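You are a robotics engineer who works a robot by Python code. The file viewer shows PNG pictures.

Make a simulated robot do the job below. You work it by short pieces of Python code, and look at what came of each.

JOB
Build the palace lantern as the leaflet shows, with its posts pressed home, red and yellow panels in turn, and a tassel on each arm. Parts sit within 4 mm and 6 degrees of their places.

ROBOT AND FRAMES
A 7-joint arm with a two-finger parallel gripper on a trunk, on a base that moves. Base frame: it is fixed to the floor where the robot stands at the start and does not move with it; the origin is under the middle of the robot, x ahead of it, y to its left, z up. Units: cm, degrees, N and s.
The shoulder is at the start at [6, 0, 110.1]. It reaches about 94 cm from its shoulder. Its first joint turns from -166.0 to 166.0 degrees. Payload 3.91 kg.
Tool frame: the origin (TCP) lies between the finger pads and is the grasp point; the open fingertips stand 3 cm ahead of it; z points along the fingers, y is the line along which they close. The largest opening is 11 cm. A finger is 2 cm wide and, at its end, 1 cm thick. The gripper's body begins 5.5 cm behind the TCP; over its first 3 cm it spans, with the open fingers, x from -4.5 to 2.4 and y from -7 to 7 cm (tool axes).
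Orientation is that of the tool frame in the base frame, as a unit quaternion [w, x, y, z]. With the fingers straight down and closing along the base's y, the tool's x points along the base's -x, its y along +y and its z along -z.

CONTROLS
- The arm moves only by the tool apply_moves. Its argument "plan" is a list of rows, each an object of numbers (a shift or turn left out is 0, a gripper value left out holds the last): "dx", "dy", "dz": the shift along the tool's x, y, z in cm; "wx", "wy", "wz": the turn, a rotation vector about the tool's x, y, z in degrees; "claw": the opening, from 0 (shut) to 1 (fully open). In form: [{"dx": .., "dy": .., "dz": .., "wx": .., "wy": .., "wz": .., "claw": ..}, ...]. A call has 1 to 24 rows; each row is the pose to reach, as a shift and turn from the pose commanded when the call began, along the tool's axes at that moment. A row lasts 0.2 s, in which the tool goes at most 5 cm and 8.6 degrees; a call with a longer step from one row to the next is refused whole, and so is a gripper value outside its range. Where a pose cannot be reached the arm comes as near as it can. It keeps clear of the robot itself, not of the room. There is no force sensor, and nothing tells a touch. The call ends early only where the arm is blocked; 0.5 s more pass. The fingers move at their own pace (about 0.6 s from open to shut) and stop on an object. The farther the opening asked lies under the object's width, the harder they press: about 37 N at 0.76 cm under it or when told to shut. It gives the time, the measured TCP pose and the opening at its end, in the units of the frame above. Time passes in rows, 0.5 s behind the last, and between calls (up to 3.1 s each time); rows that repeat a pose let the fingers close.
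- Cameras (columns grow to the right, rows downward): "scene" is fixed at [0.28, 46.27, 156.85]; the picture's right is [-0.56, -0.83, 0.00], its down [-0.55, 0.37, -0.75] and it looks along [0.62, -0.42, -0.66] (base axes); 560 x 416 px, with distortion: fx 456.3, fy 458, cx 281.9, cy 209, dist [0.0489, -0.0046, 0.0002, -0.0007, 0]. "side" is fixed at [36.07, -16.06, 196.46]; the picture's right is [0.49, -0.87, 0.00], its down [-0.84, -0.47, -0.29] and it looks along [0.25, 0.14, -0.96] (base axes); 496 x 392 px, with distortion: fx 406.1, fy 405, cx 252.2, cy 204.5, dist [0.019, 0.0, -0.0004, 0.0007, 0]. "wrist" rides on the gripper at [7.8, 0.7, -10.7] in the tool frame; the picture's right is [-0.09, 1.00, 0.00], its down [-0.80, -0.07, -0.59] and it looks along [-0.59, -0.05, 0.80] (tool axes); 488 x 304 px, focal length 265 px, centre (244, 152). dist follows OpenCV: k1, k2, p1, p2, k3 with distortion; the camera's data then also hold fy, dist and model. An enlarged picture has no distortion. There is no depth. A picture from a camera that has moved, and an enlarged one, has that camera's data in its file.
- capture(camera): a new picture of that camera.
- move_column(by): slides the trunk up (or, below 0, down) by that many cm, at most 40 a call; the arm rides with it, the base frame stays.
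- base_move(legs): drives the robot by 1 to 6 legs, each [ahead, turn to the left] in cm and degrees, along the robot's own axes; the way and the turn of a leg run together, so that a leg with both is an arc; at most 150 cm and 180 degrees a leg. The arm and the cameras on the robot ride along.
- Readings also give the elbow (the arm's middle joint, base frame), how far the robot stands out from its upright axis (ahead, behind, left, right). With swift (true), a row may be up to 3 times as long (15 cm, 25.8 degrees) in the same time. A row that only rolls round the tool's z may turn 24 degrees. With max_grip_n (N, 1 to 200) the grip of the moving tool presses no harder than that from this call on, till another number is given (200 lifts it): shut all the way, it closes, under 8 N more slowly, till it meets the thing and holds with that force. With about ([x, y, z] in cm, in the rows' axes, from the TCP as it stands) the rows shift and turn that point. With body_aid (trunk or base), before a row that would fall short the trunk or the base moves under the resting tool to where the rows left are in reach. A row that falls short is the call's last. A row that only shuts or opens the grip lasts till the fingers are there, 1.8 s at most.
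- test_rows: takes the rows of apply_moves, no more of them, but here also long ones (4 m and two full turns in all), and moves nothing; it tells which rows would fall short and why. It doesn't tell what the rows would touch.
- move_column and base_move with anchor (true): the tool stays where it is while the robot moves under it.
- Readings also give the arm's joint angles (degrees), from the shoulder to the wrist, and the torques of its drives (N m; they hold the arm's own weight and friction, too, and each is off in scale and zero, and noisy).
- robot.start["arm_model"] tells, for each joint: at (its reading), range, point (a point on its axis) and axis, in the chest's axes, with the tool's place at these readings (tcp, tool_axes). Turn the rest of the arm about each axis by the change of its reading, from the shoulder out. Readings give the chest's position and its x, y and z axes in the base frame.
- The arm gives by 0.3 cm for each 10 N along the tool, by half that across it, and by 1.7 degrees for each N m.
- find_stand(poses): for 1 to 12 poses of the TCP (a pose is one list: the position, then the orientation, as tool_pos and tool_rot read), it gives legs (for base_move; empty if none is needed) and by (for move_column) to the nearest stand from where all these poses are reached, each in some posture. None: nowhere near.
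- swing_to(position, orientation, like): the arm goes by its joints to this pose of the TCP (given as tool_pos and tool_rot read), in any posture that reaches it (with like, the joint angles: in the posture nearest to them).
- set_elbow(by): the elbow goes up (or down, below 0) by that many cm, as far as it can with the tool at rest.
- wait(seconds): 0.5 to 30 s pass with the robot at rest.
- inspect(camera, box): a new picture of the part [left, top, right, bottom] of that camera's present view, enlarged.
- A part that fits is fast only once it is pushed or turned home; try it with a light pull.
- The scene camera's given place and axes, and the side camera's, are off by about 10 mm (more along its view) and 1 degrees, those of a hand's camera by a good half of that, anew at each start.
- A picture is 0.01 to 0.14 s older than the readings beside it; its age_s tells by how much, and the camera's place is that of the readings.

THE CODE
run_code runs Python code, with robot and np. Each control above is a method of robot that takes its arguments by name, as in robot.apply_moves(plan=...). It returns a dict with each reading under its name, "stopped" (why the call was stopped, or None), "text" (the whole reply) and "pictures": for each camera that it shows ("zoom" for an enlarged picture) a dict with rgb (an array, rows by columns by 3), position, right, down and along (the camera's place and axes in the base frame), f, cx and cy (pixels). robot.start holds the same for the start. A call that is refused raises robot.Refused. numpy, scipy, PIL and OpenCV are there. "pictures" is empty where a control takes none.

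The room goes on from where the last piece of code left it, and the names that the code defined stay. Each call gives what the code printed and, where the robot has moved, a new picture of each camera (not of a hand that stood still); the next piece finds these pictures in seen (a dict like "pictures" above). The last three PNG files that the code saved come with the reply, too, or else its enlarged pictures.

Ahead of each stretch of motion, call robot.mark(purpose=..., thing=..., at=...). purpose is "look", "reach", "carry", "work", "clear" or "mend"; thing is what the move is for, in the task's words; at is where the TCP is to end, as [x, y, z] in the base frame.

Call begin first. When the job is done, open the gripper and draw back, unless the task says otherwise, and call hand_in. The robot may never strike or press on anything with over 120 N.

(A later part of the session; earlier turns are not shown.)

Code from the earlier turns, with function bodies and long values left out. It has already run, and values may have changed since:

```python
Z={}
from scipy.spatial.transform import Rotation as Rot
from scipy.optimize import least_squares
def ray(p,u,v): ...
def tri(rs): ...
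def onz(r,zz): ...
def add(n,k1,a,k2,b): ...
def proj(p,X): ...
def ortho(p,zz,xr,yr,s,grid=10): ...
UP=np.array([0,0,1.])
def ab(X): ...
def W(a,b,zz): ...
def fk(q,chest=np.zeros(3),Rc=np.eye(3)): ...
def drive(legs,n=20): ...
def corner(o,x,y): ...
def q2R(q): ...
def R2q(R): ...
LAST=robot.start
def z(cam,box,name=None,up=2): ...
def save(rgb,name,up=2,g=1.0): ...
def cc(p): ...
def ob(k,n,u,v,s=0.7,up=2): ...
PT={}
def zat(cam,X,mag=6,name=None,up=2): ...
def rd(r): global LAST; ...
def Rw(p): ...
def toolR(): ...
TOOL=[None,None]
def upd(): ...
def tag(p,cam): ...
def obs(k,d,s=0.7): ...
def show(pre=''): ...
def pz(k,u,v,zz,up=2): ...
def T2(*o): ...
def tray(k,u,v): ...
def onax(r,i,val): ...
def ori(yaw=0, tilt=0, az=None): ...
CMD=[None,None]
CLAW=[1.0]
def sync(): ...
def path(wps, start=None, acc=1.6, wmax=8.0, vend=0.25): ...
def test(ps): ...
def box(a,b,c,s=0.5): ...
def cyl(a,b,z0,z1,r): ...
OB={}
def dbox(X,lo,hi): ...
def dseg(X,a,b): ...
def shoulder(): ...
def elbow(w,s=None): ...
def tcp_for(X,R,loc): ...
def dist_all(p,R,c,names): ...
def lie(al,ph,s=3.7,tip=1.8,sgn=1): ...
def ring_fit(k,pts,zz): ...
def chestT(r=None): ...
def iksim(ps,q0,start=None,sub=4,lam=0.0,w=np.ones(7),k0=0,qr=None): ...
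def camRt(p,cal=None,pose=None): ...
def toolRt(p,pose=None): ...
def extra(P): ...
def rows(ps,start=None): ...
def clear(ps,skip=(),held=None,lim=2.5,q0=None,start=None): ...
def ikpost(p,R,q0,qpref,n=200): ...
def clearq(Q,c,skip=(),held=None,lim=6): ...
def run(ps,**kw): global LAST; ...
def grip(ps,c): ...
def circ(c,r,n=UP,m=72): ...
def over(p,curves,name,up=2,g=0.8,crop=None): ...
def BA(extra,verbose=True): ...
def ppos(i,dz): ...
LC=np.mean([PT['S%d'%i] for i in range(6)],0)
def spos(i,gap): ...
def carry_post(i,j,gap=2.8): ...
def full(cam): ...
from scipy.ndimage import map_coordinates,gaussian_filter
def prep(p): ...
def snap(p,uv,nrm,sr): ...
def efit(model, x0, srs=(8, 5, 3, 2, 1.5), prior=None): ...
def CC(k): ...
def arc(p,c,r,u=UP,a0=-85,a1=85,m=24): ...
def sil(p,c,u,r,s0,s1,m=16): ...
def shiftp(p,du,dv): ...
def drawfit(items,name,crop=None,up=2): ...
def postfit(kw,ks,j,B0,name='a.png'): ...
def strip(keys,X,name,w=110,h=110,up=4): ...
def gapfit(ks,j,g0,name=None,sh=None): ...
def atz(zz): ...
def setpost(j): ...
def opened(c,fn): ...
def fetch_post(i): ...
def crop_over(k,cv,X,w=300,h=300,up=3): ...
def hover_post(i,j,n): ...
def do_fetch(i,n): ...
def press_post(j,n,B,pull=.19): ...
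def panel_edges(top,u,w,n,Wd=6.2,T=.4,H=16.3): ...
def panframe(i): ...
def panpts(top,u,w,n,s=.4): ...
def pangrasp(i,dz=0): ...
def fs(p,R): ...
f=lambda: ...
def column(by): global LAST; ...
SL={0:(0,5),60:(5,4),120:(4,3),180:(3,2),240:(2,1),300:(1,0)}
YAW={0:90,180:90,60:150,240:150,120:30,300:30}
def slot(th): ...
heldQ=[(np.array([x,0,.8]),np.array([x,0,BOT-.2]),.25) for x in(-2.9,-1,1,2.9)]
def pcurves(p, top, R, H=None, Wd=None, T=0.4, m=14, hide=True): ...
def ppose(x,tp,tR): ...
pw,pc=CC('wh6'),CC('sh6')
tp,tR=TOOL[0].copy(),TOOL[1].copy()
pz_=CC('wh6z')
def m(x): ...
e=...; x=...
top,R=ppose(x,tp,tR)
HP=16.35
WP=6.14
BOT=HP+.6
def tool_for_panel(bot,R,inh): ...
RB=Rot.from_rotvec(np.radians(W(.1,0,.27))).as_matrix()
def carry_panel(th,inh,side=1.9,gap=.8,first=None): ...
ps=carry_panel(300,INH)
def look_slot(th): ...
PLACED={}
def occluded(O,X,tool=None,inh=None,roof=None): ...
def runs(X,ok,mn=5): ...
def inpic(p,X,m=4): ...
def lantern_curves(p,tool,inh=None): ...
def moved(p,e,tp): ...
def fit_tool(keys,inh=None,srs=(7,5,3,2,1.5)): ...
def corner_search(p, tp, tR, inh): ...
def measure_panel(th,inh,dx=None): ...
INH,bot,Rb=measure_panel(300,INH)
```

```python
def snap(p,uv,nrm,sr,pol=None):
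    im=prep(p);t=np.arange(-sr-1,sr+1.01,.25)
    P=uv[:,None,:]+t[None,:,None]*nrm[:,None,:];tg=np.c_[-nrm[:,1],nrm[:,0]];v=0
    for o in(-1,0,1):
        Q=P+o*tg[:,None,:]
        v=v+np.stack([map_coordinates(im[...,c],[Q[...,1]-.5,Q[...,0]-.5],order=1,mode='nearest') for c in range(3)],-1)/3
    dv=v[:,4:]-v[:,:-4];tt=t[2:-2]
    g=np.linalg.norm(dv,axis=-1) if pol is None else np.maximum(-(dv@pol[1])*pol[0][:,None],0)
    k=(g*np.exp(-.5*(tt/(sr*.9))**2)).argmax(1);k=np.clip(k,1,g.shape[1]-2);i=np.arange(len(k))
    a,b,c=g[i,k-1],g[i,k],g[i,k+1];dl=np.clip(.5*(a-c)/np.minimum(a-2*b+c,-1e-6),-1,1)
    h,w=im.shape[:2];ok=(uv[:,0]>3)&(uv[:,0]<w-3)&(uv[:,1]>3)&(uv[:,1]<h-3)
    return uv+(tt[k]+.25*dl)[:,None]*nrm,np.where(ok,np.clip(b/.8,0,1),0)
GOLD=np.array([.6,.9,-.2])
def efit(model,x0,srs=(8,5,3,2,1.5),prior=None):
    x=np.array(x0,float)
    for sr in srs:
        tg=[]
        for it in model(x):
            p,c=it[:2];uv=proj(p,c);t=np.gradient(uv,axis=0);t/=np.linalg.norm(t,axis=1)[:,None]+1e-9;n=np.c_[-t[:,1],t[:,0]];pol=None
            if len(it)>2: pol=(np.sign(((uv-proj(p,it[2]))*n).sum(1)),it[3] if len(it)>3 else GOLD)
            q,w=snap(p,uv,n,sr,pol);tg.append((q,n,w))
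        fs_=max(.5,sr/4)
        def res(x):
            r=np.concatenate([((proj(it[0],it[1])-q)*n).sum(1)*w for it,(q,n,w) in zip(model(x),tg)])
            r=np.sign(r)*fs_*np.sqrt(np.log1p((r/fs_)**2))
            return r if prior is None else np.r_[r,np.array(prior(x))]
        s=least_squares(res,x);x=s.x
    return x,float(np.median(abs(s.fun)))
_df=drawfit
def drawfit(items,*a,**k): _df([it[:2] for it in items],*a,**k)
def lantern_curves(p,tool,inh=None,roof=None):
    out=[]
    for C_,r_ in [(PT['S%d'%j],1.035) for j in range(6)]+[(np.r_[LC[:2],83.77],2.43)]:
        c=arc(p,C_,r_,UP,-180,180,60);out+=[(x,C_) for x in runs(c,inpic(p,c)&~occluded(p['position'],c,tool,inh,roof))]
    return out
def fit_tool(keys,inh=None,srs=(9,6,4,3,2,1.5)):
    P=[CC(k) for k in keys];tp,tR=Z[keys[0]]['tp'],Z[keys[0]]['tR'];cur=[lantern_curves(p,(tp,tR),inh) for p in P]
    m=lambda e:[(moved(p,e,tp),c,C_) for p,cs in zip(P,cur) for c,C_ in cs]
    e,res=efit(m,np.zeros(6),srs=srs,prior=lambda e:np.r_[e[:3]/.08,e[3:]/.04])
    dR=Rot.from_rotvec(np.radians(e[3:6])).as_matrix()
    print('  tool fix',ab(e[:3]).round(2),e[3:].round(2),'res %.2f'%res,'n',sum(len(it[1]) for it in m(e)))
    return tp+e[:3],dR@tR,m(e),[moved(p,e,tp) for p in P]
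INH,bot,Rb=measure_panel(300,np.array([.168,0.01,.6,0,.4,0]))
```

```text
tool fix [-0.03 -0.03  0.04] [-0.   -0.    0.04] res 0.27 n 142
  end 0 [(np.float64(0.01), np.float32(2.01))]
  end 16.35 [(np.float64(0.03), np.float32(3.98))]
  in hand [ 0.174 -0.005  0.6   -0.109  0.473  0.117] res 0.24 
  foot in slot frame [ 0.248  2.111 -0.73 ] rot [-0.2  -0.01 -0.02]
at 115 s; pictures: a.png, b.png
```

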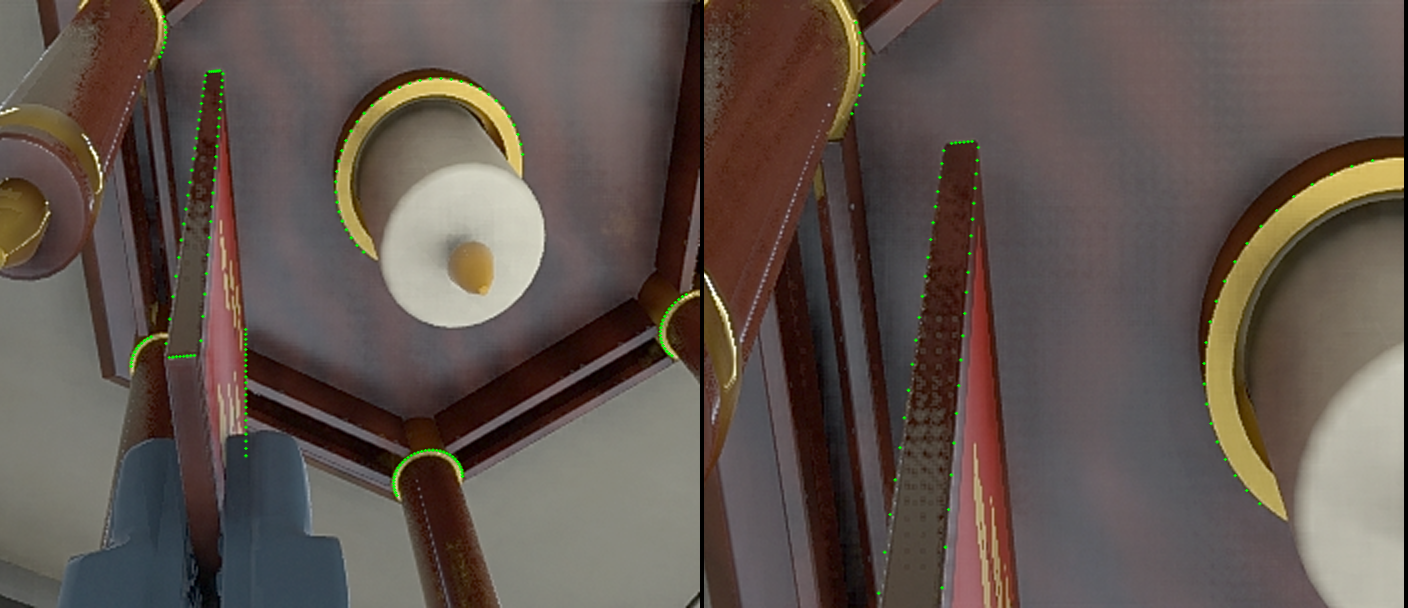

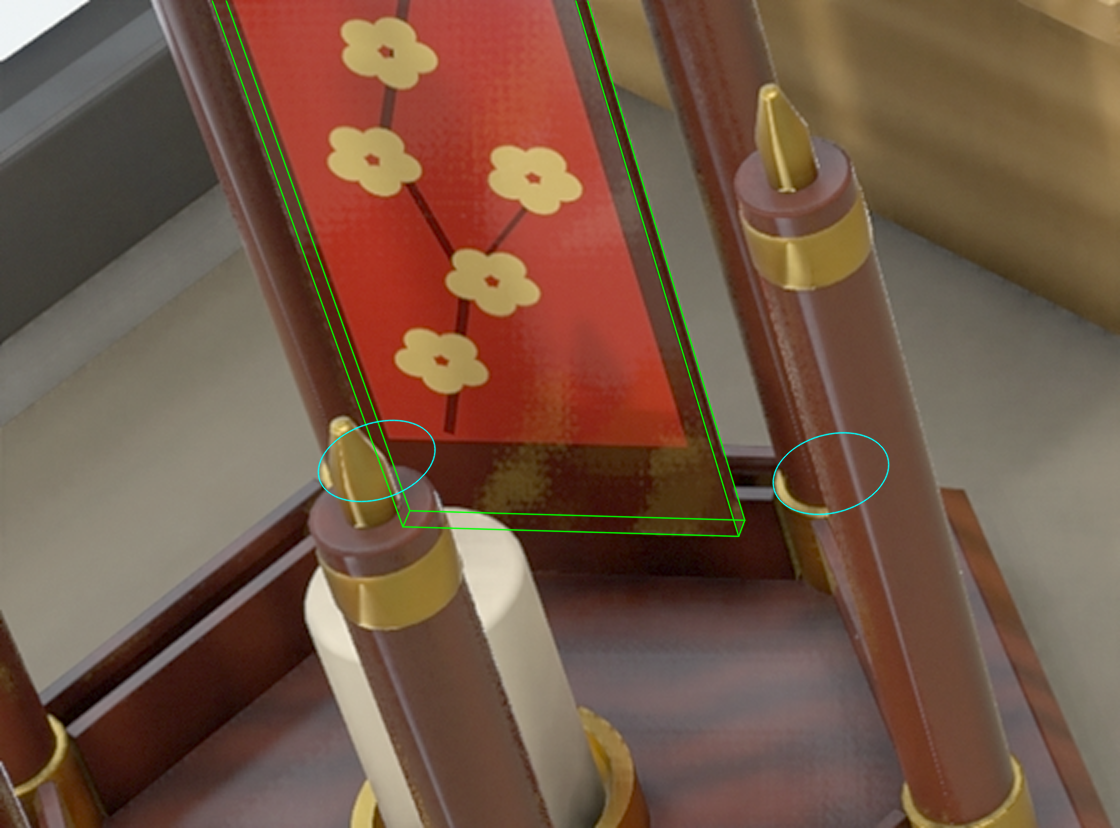

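```python
def start_panel(th,bot,Rb,depth):
    c,R0=slot(th);d=c-bot;g=-d[2];d[2]=0;p=CMD[0]+d;ax=R0[:,0];d1=ax*(d@ax)
    ps=path([dict(p=CMD[0]+d1+(d-d1)*.3,r=.4,v=1),dict(p=p-UP*(g-.45),r=.15,v=.9)],acc=.6,vend=.2)
    ps+=path([dict(p=p-UP*(g+depth),v=.7)],start=ps[-1][:2],acc=.4,vend=.2)
    return ps
ps=start_panel(300,bot,Rb,.4);print(len(ps));r=run(ps)
def check_panel(th,inh):
    c,R=slot(th)
    Z['wi']=z('wrist',[115,0,355,150]);Z['si']=zat('scene',c+UP*2.5,6)
    tp,tR,items,P=fit_tool(['wi'],inh);top,Rb=ppose(inh,tp,tR);bot=top+Rb[:,2]*HP
    print('  foot',(R.T@(bot-c)).round(3),'rot',np.degrees(Rot.from_matrix(R.T@Rb).as_rotvec()).round(2))
    E=panel_edges(top,-Rb[:,2],Rb[:,0],Rb[:,1],WP,.4,HP)
    drawfit(items+[(P[0],np.linspace(top+Rb@[WP/2,-.2,0],top+Rb@[WP/2,.2,0],5))],'a.png',(700,608));save(Z['si']['rgb'],'b.png',2,.65)
    return bot
bot=check_panel(300,INH)
```

```text
7
t 116.7 tcp [ 86.08   1.04 101.13] (rd [ 85.89   1.14 100.97] ) open 0.31 err [-0.12  0.02 -0.06] rot [ 0.02 -0.04 -0.14] 
   q [-10.6, 43.2, 9.6, 67.7, -6.8, 69.3, -10.7] tq [-0.48, -23.33, -0.1, -8.42, 0.01, -0.02, 0.02] chest z 105.05
  tool fix [-0.12 -0.03 -0.03] [-0.01  0.01  0.01] res 0.21 n 83
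  foot [-0.014  0.01   0.416] rot [-0.19 -0.01 -0.03]
at 117 s; pictures: scene, wrist, side, a.png, b.png
```

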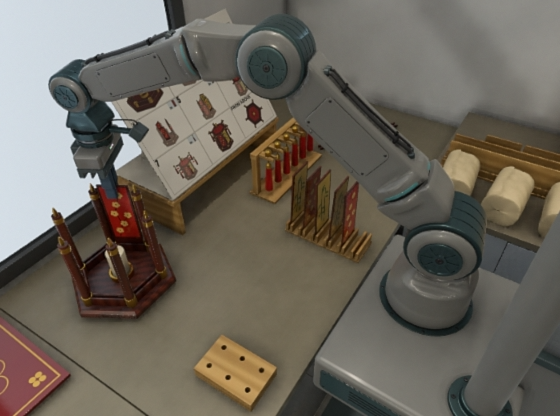

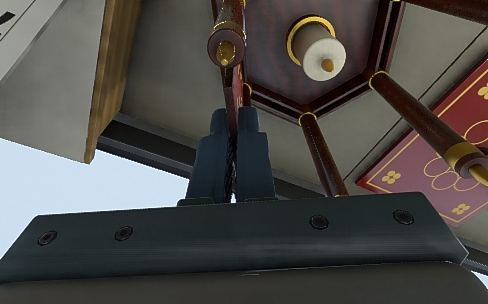

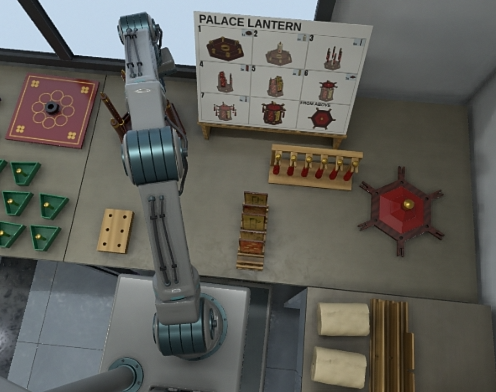

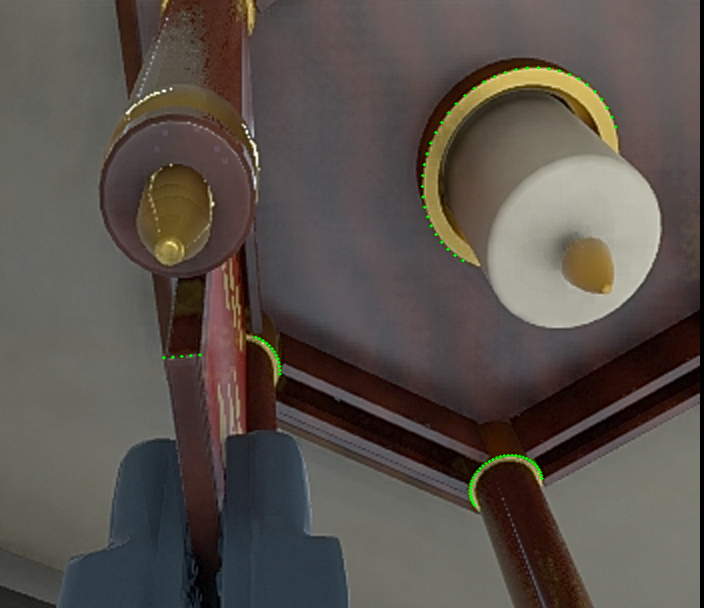

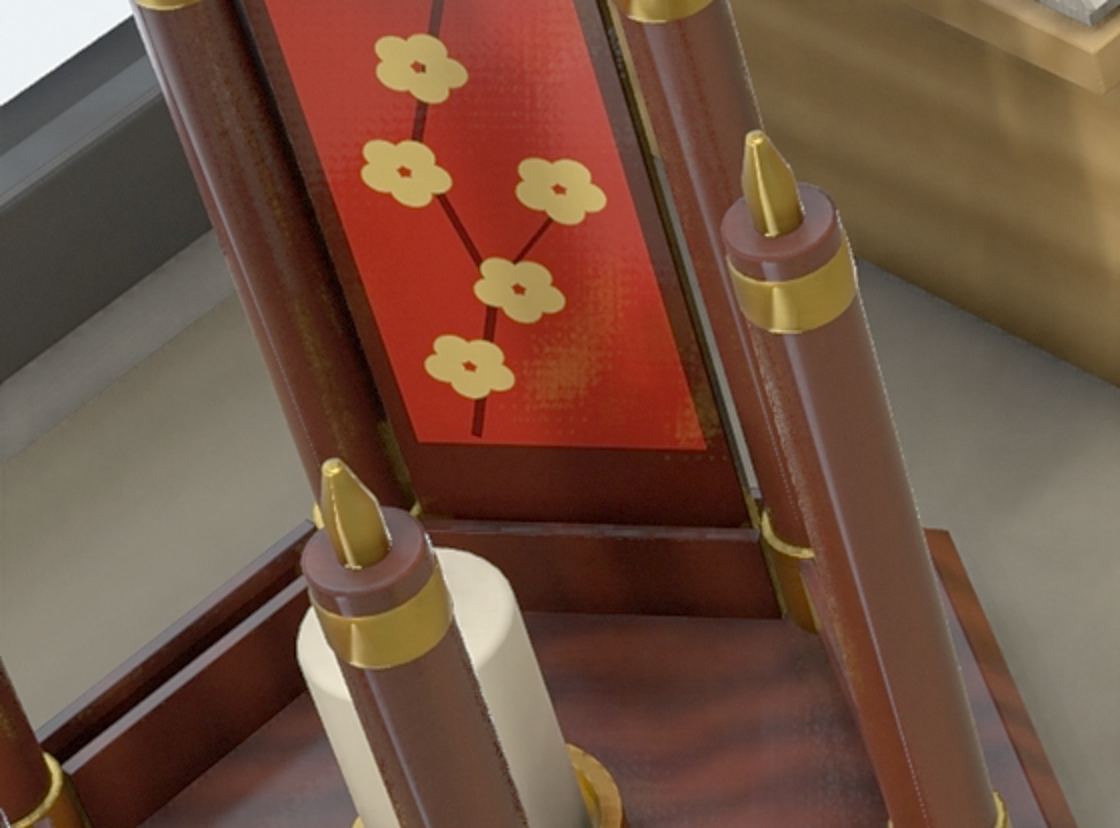

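```python
r=run(path([dict(p=CMD[0]-UP*1.72,v=.8)],acc=.5,vend=.2))
bot=check_panel(300,INH)
```

```text
t 117.7 tcp [86.23  1.06 99.27] (rd [86.03  1.   99.36] ) open 0.31 err [ 0.03  0.05 -0.2 ] rot [ 0.03  0.18 -0.21] 
   q [-10.7, 44.2, 9.5, 68.8, -6.9, 67.3, -10.5] tq [-0.61, -23.53, -0.14, -8.89, 0.08, 0.05, 0.02] chest z 105.05
  tool fix [-0.18 -0.04  0.08] [-0.    0.01  0.02] res 0.26 n 84
  foot [-0.043  0.013  2.165] rot [-0.32  0.17  0.03]
at 118 s; pictures: scene, wrist, side, a.png, b.png
```

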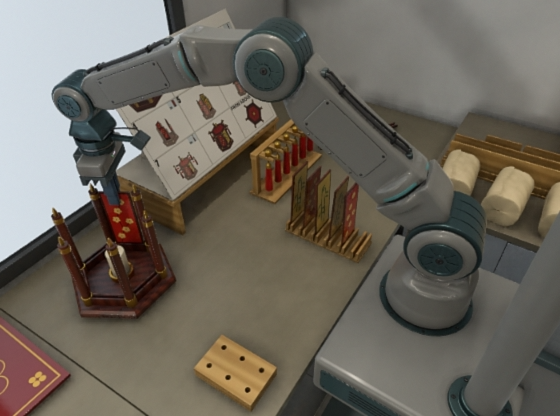

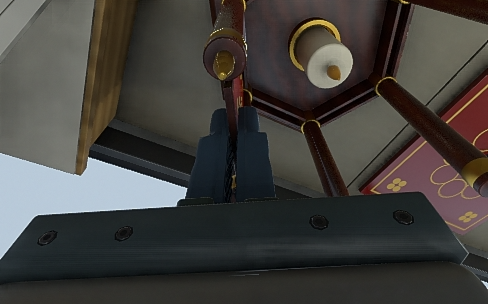

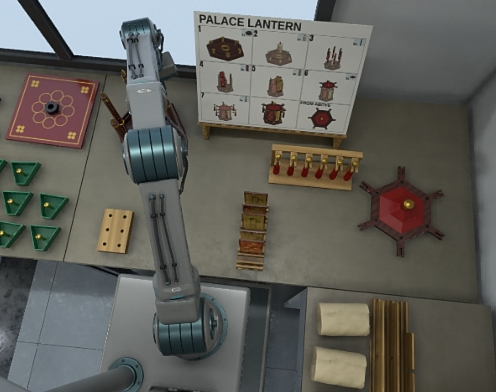

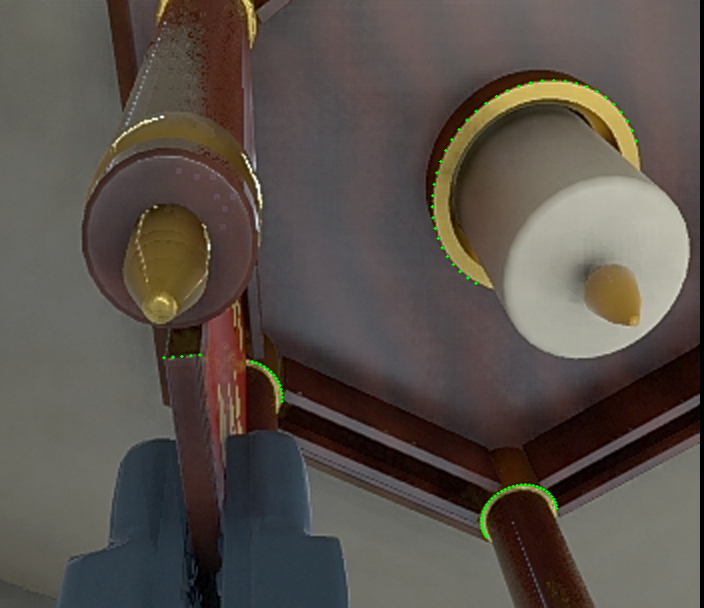

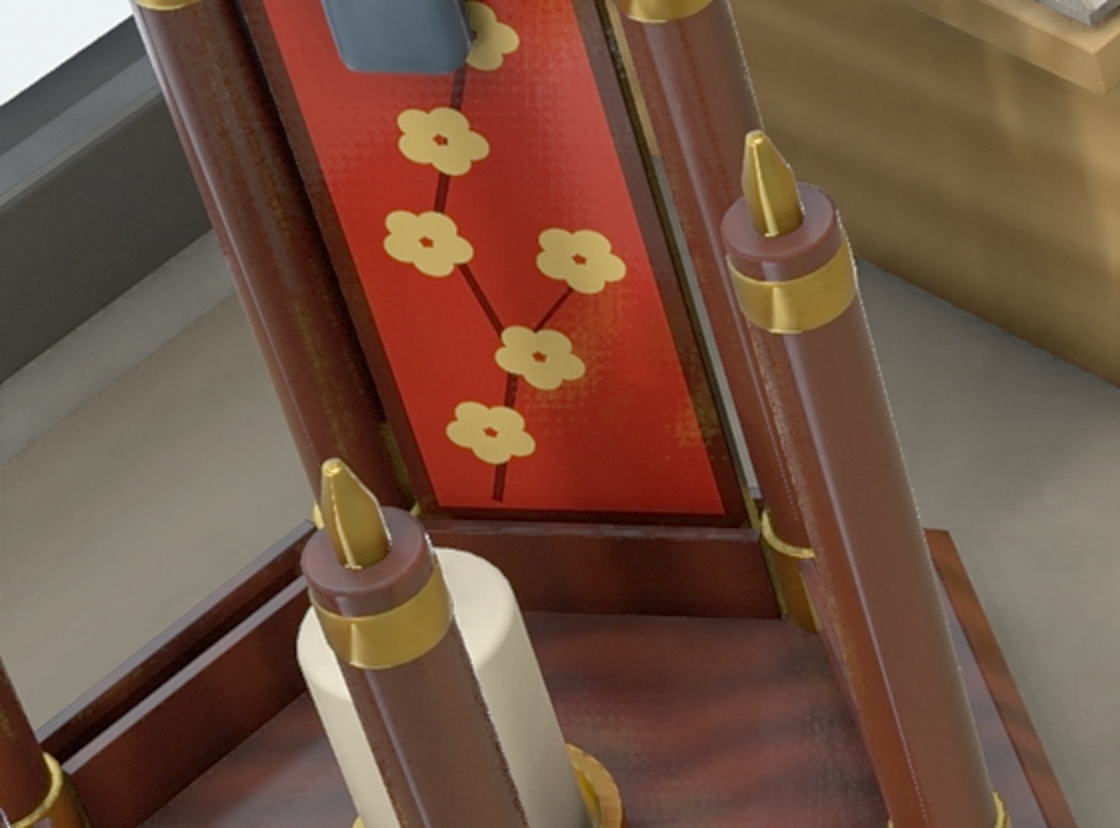

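```python
r=run(path([dict(p=CMD[0]-UP*.5,v=.4)],acc=.5,vend=.2))
bot=check_panel(300,INH)
```

```text
t 118.3 tcp [86.24  1.09 99.21] (rd [86.08  1.17 99.35] ) open 0.31 err [0.04 0.07 0.25] rot [-0.03  0.22 -0.21] 
   q [-10.8, 44.4, 9.4, 68.5, -7.0, 67.5, -10.5] tq [-1.03, -18.88, -0.09, -6.4, 0.1, -0.64, 0.09] chest z 105.07
  tool fix [-0.18 -0.04  0.08] [-0.    0.01  0.02] res 0.27 n 84
  foot [-0.047  0.016  2.22 ] rot [-0.28  0.24  0.03]
at 118 s; pictures: scene, wrist, side, a.png, b.png
```

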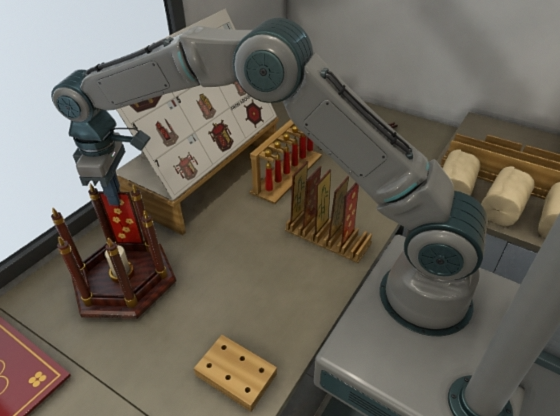

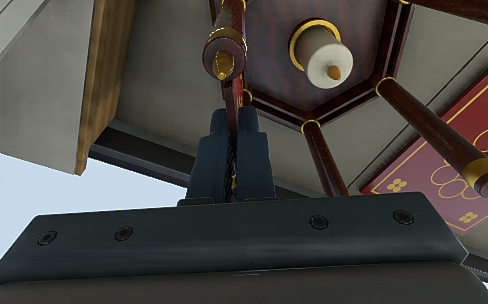

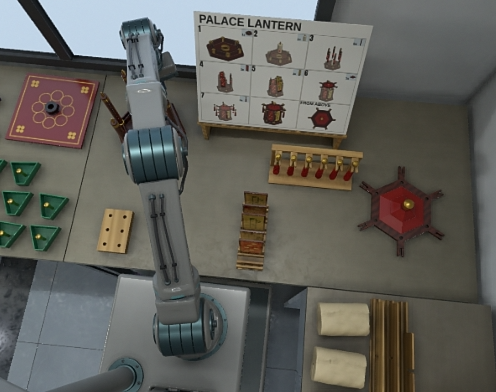

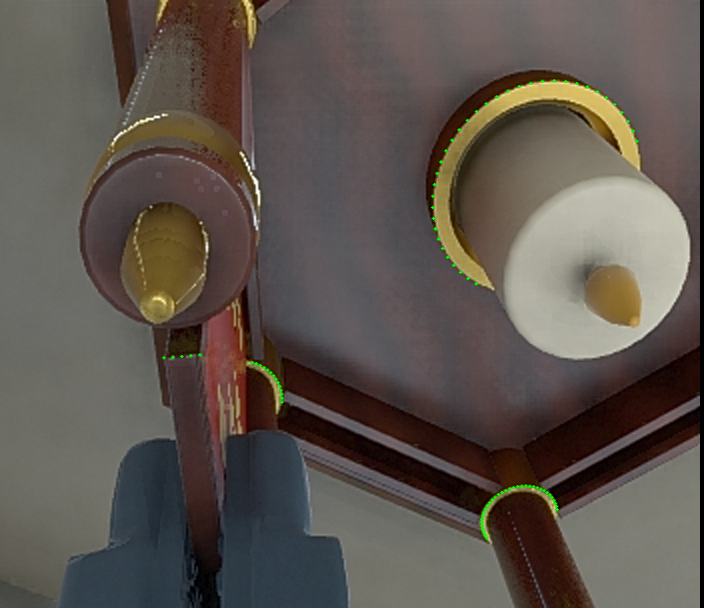

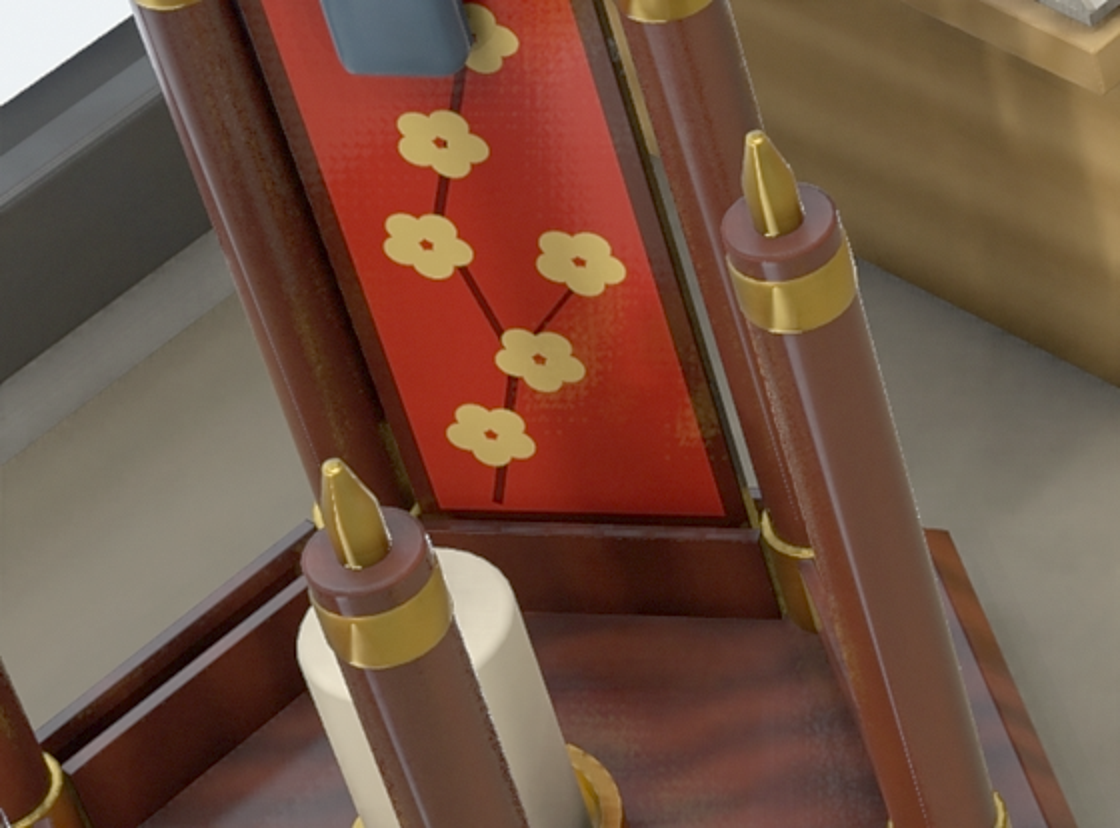

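```python
def place_done(th):
    c,R=slot(th);PLACED[th]=(c+UP*(HP-2.22),R);OB['slot%d'%th]=panpts(PLACED[th][0],UP,R[:,0],R[:,1])
place_done(300)
PB=W(.13,-.08,.05)
def fetch_panel(i,unload=0.0,xo=0,c=.12,dz=0):
    g,R=pangrasp(i,dz);g=g+R[:,0]*xo+PB;u=-R[:,2];R=RB@R;p=ab(CMD[0]);ps=[]
    st=[CMD[0]+UP*unload,CMD[1].copy()]
    if unload: ps+=[(st[0],st[1],0.)]
    ps+=[(st[0],st[1],c)];CL=CLAW[0];CLAW[0]=c
    ps+=path([dict(p=st[0]+UP*6.3,r=1.5,v=3),dict(p=W(p[0]-9,p[1]-7,106.5),r=5,v=4.9),dict(p=g+u*8+W(2,1,0),R=R,r=4,v=4.9),dict(p=g+u*4,r=1,v=3),dict(p=g,v=1.6)],start=st,acc=1.4)
    CLAW[0]=CL
    return grip(ps,0.),g
ps,g=fetch_panel(5,.42,xo=.7,dz=.1);Q=clear(ps,lim=1.5);test(ps)
```

```text
21 rows, reach 29.1..66.1 {('slot300', 'fing'): (0.0, 0), ('pan4', 'fing'): (0.35, 19), ('pan5', 'fing'): (0.0, 20)}
  q end [  23.   -4.   -5.  145.   -2.   40. -119.] min [ -11.  -10.   -5.   63.   -7.   40. -119.] max [ 23.  45.  12. 145.   1.  75. -11.] maxstep [ 4.  7.  5. 11.  1.  4. 14.] elbow [ 26. -16. 143.]
21 rows: every row is in reach
at 118 s; pictures: scene, wrist, side
```

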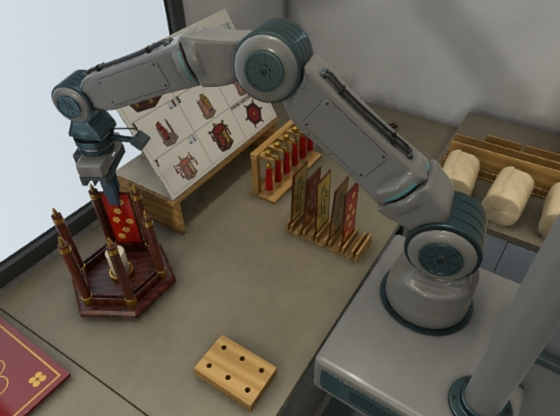

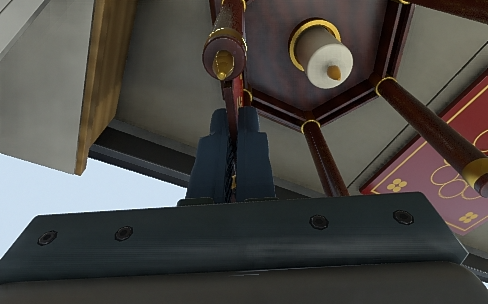

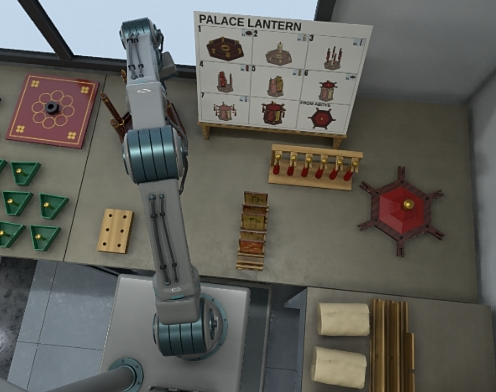

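```python
robot.mark(purpose='reach',thing='red panel 2',at=g.tolist())
r=run(ps)
Z['wg']=z('wrist',[115,0,355,150]);save(Z['wg']['rgb'],'a.png',2,.65)
def show_panels(ths):
    Z['Ls']=zat('scene',LC+UP*11,4.2);Z['Ld']=zat('side',LC+UP*11,4.8);cv=[]
    for th in ths:
        top,R=PLACED[th];cv+=[np.array([top+R@v for v in[(3.07,.2,0),(-3.07,.2,0),(-3.07,-.2,0),(3.07,-.2,0),(3.07,.2,0)]])]
    over('Ls',cv,'b.png');over('Ld',cv,'c.png')
show_panels([300])
```

```text
t 123.4 tcp [ 46.69 -28.07  97.5 ] (rd [ 46.78 -28.15  97.52] ) open 0.27 err [-0.22  0.25 -0.25] rot [-0.02 -0.12 -0.43] 
   q [22.2, -4.2, -6.8, 146.0, -2.1, 39.9, -118.3] tq [-0.75, -5.88, -1.28, -5.62, 0.01, 0.26, -0.02] chest z 105.05
at 123 s; pictures: scene, wrist, side, a.png, b.png, c.png
```

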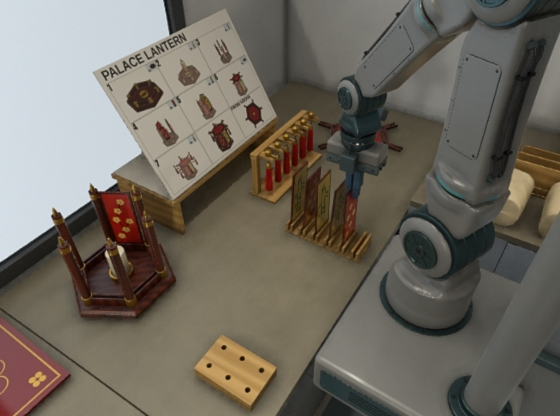

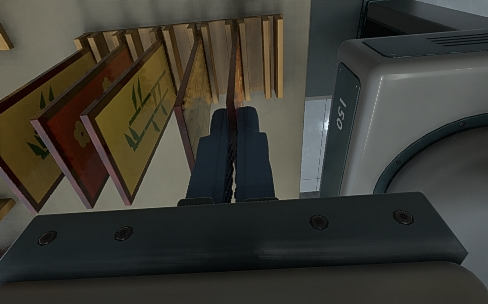

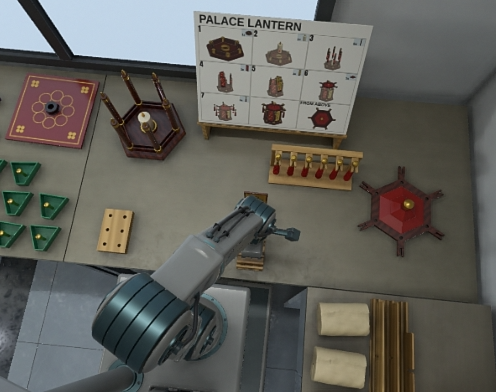

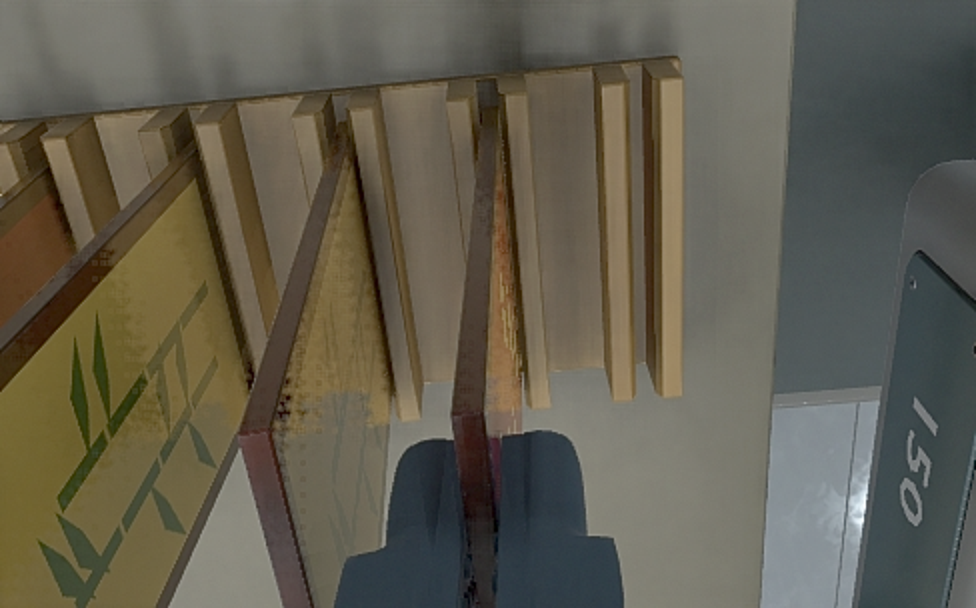

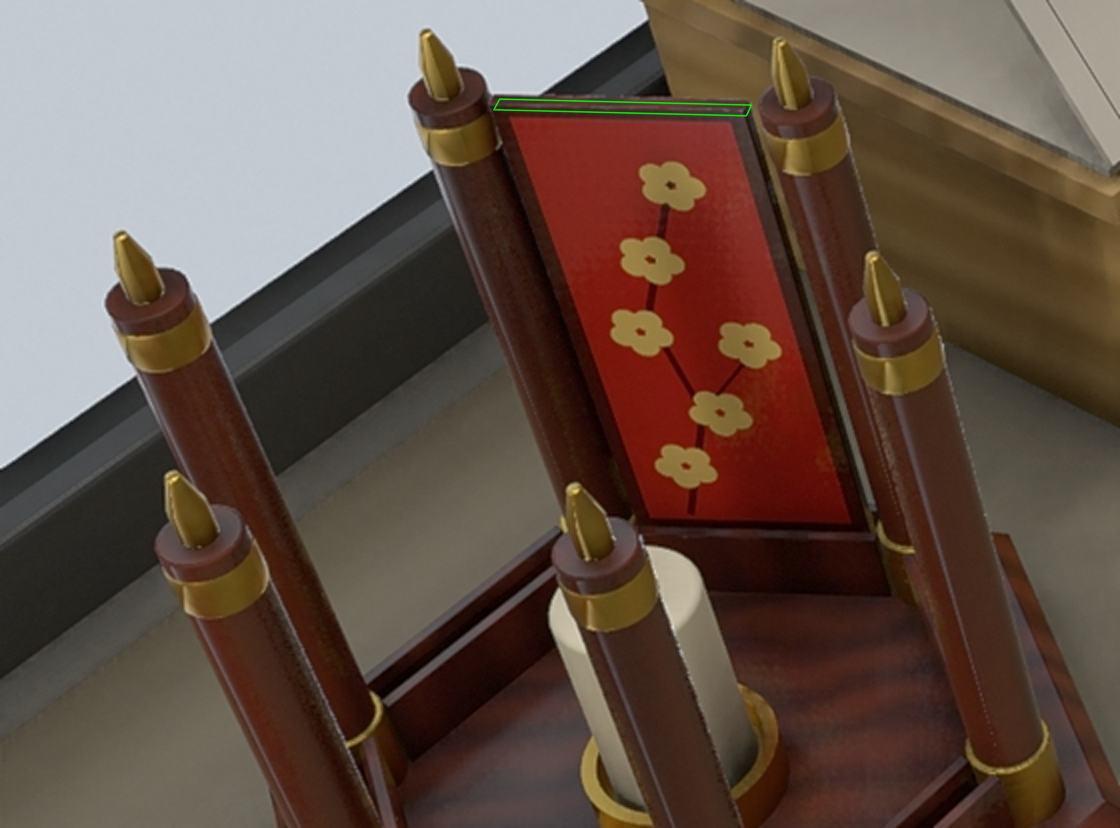

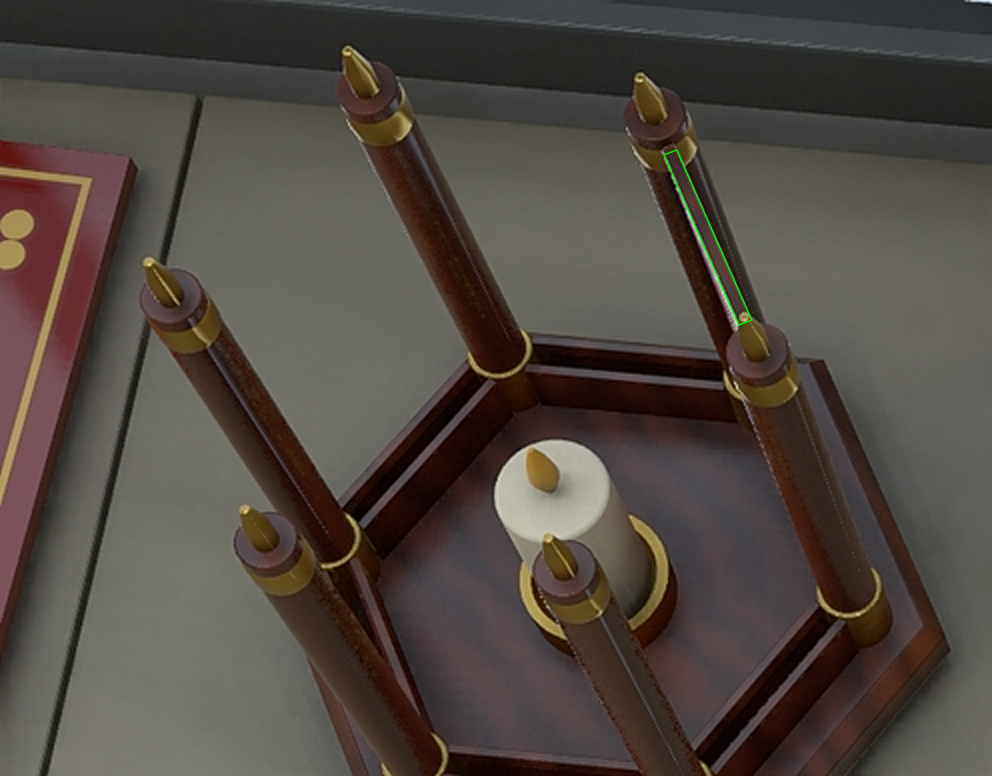

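```python
def inhand_at_rack(i):
    top,u,w,n=panframe(i);tp,tR=TOOL;t=tR.T@(top-tp);d=tR.T@(-u)
    return np.array([t[0],0,t[2],0,np.degrees(np.arctan2(d[0],d[2]))+.25,0])
INH=inhand_at_rack(5);print(INH,onax(tray('wg',468,415),2,INH[2])[0]-WP/2)
def heldq(inh): return [(np.array([x+inh[0],0,.8]),np.array([x+inh[0],0,BOT-.2]),.25) for x in(-2.9,-1,1,2.9)]
def to_slot(i,th,name,inh):
    del OB['pan%d'%i]
    ps=carry_panel(th,inh,first=[dict(p=CMD[0]-CMD[1][:,2]*3,r=1,v=2)]);Q=clear(ps,held=heldq(inh),lim=2)
    return ps
_cp=carry_panel
ps=to_slot(5,60,'',INH);test(ps)
```

```text
[-0.527  0.     0.503  0.     0.336  0.   ] -0.5080960624193724
24 rows, reach 29.4..72.5 {('pan4', 'fing'): (1.25, 1), ('pan4', 'held'): (1.88, 5), ('prack', 'held'): (0.01, 0), ('L2', 'held'): (1.47, 14), ('L4', 'held'): (1.06, 23), ('L5', 'held'): (1.2, 23), ('base', 'held'): (1.0, 23)}
  q end [ -15.   50.   23.   55.  -18.   78. -117.] min [ -18.  -18.   -7.   30.  -18.   42. -120.] max [  22.   50.   24.  145.    1.  102. -106.] maxstep [ 5. 10.  5. 18.  4.  8.  5.] elbow [ 55.  -6. 127.]
24 rows: every row is in reach
at 123 s; pictures: scene, wrist, side
```

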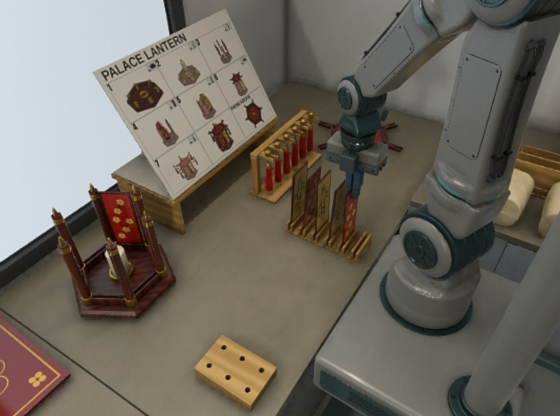

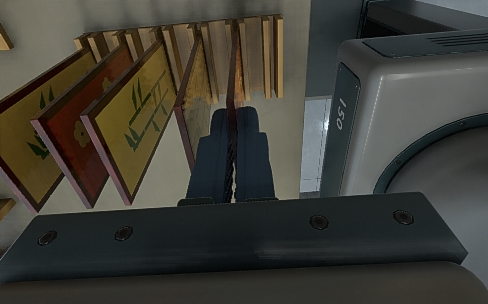

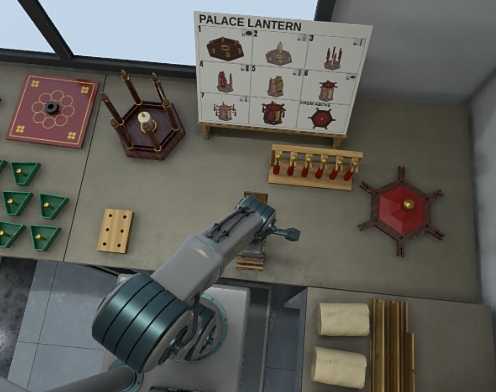

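```python
def carry_panel(th,inh,side=1.9,gap=.8,first=None):
    c,R0=slot(th);stop,R=tool_for_panel(c+R0[:,1]*side+UP*gap,R0,inh);R=RB@R;stop=stop+W(.12,-.03,.05);p=ab(CMD[0]);wp=list(first or []);off=stop-(c+R0[:,1]*side);off[2]=0
    if first: p=ab(first[-1]['p'])
    if th in(0,60,300):
        ins=c+R0[:,1]*5.6+off;hi=102.1+BOT
        wp+=[dict(p=W(p[0]+.5,p[1]+.5,116.6),r=2.5,v=4.8),dict(p=W(66,-6,hi+.3),R=ori((90+YAW[th])/2),r=10,v=4.9),dict(p=np.r_[ins[:2],hi+.6],R=R,r=3,v=4.6),dict(p=np.r_[(c+off+R0[:,1]*2.8)[:2],stop[2]+9],r=3,v=4),dict(p=stop,v=3)]
    else:
        out=c+R0[:,1]*6.5+off
        wp+=[dict(p=W(p[0]+.3,p[1]+.3,103),r=1.5,v=4),dict(p=W(p[0]+1,p[1]+10,105),r=3,v=4.5),dict(p=np.r_[out[:2],stop[2]+2.5],R=R,r=4,v=4.9),dict(p=stop,v=2.5)]
    return path(wp,acc=1.5)
ps=carry_panel(60,INH,first=[dict(p=CMD[0]-CMD[1][:,2]*2.8,r=.8,v=2.2)]);Q=clear(ps,held=heldq(INH),lim=2)
assert len(ps)<=24
robot.mark(purpose='carry',thing='red panel 2',at=(slot(60)[0]+UP*(BOT-2.2)).tolist())
r=run(ps);look_slot(60)
INH,bot,Rb=measure_panel(60,INH)
```

```text
23 rows, reach 29.5..71.7 {('pan4', 'fing'): (1.25, 0), ('pan4', 'held'): (1.99, 1), ('prack', 'held'): (0.01, 0), ('L5', 'held'): (1.08, 22), ('L4', 'held'): (1.16, 22), ('base', 'held'): (0.99, 22), ('L5', 'fing'): (1.89, 22)}
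  q end [ -15.   51.   23.   54.  -18.   78. -117.] min [ -16.  -18.   -7.   37.  -18.   42. -121.] max [  22.   51.   24.  145.    1.  100. -107.] maxstep [ 4.  9.  5. 15.  3.  9.  4.] elbow [ 56.  -6. 126.]
t 128.6 tcp [ 85.27  11.85 102.14] (rd [ 85.34  11.76 102.13] ) open 0.27 err [-0.2   0.1  -0.12] rot [0.19 0.17 0.04] 
   q [-14.7, 50.3, 22.9, 55.0, -17.2, 77.8, -117.2] tq [-1.04, -25.29, 1.46, -8.66, 0.02, 0.12, 0.09] chest z 105.04
  tool fix [ 0.03 -0.07 -0.  ] [0.   0.   0.01] res 0.35 n 146
  end 0 [(np.float64(-0.07), np.float32(1.3)), (np.float64(0.1), np.float32(1.82))]
  end 16.35 [(np.float64(0.0), np.float32(5.55))]
  in hand [-0.439  0.011  0.503 -0.031  0.016  0.269] res 0.23 
  foot in slot frame [-0.134  1.898 -0.727] rot [ 0.13 -0.62 -0.05]
at 129 s; pictures: scene, wrist, side, c.png, a.png, b.png
```

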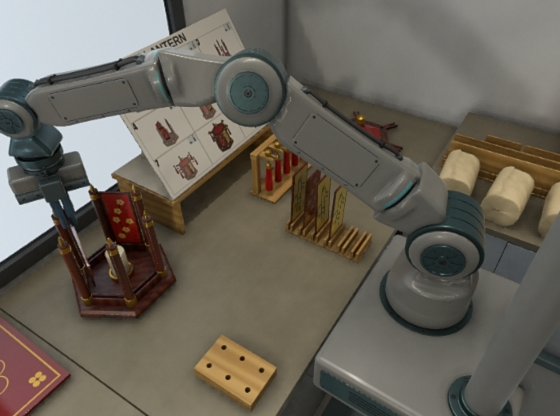

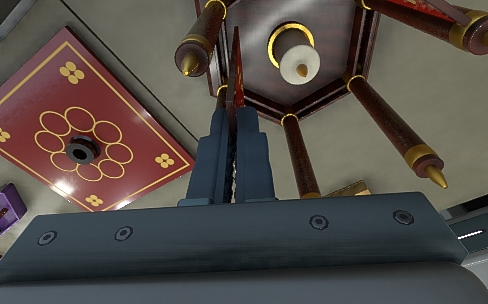

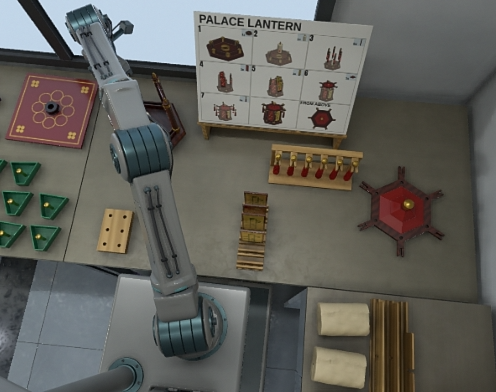

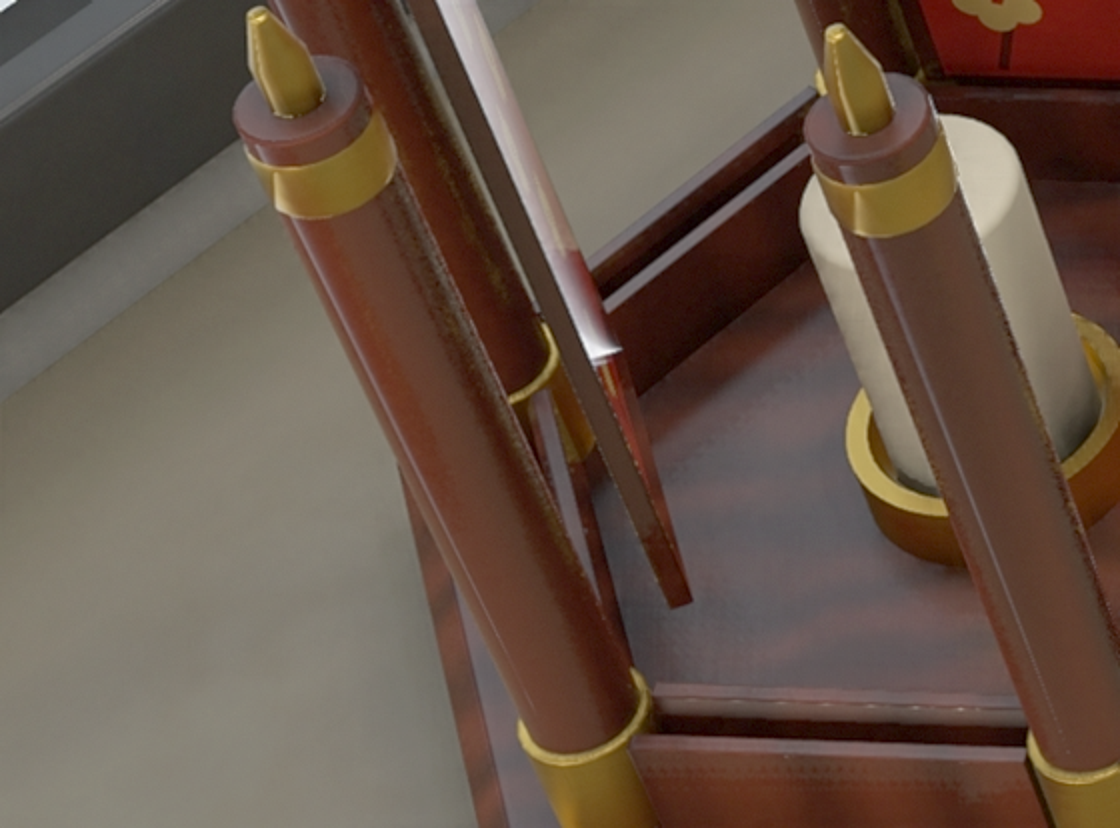

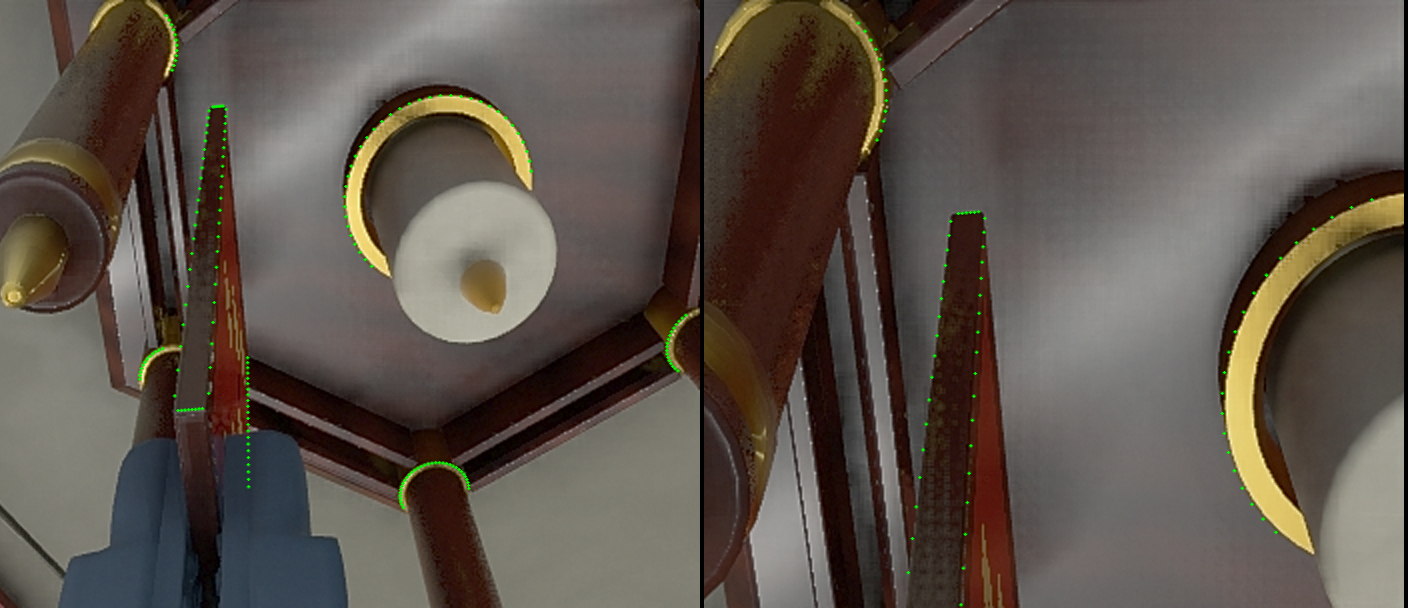

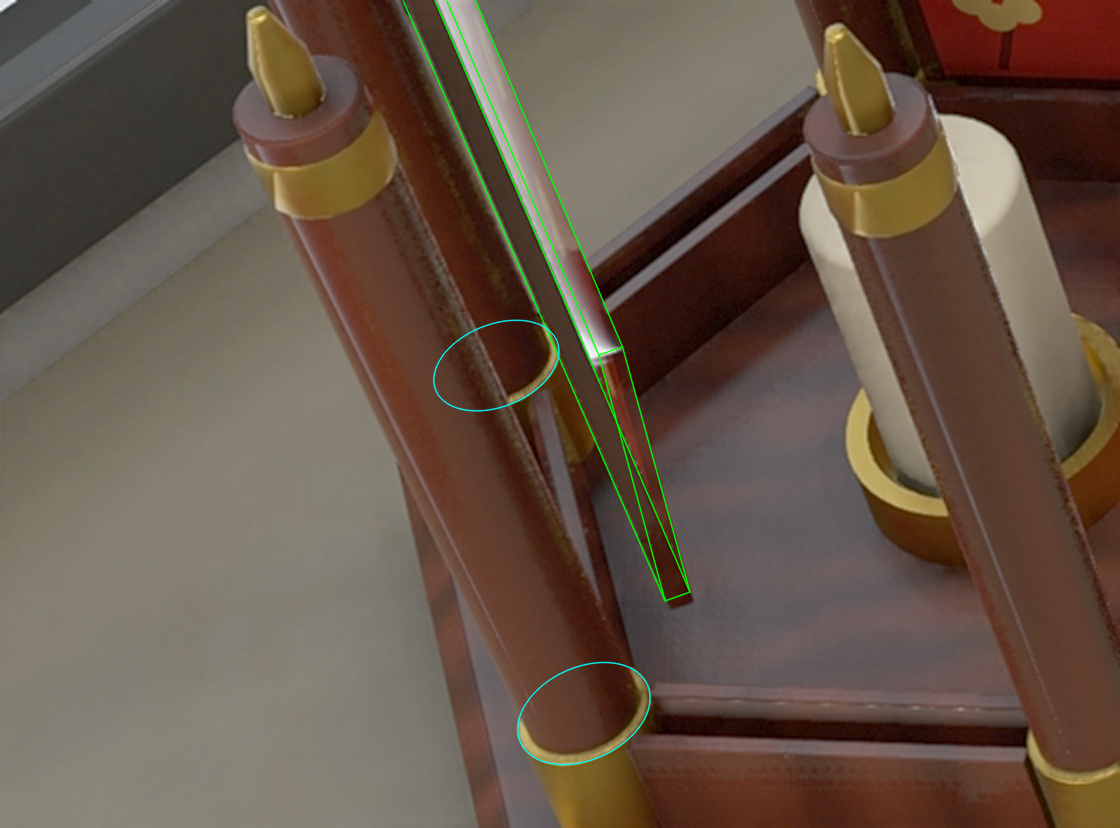

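```python
WP=6.2
c,R0=slot(60);bot2=bot+R0@[-.055,0,.05];INH[0]-=.08;INH[4]=.2
r=run(start_panel(60,bot2,Rb,.5))
bot=check_panel(60,INH)
```

```text
t 130.3 tcp [ 86.4   13.37 100.87] (rd [ 86.48  13.33 100.95] ) open 0.27 err [-0.19  0.07 -0.21] rot [ 0.27  0.15 -0.08] 
   q [-16.8, 54.4, 22.5, 48.9, -17.8, 79.6, -117.1] tq [-0.82, -26.15, 1.28, -8.28, 0.08, 0.08, 0.05] chest z 105.04
  tool fix [ 0.04 -0.08  0.06] [-0.   -0.    0.03] res 0.33 n 105
  foot [ 0.062 -0.001  0.473] rot [ 0.21 -0.45  0.05]
at 130 s; pictures: scene, wrist, side, a.png, b.png
```

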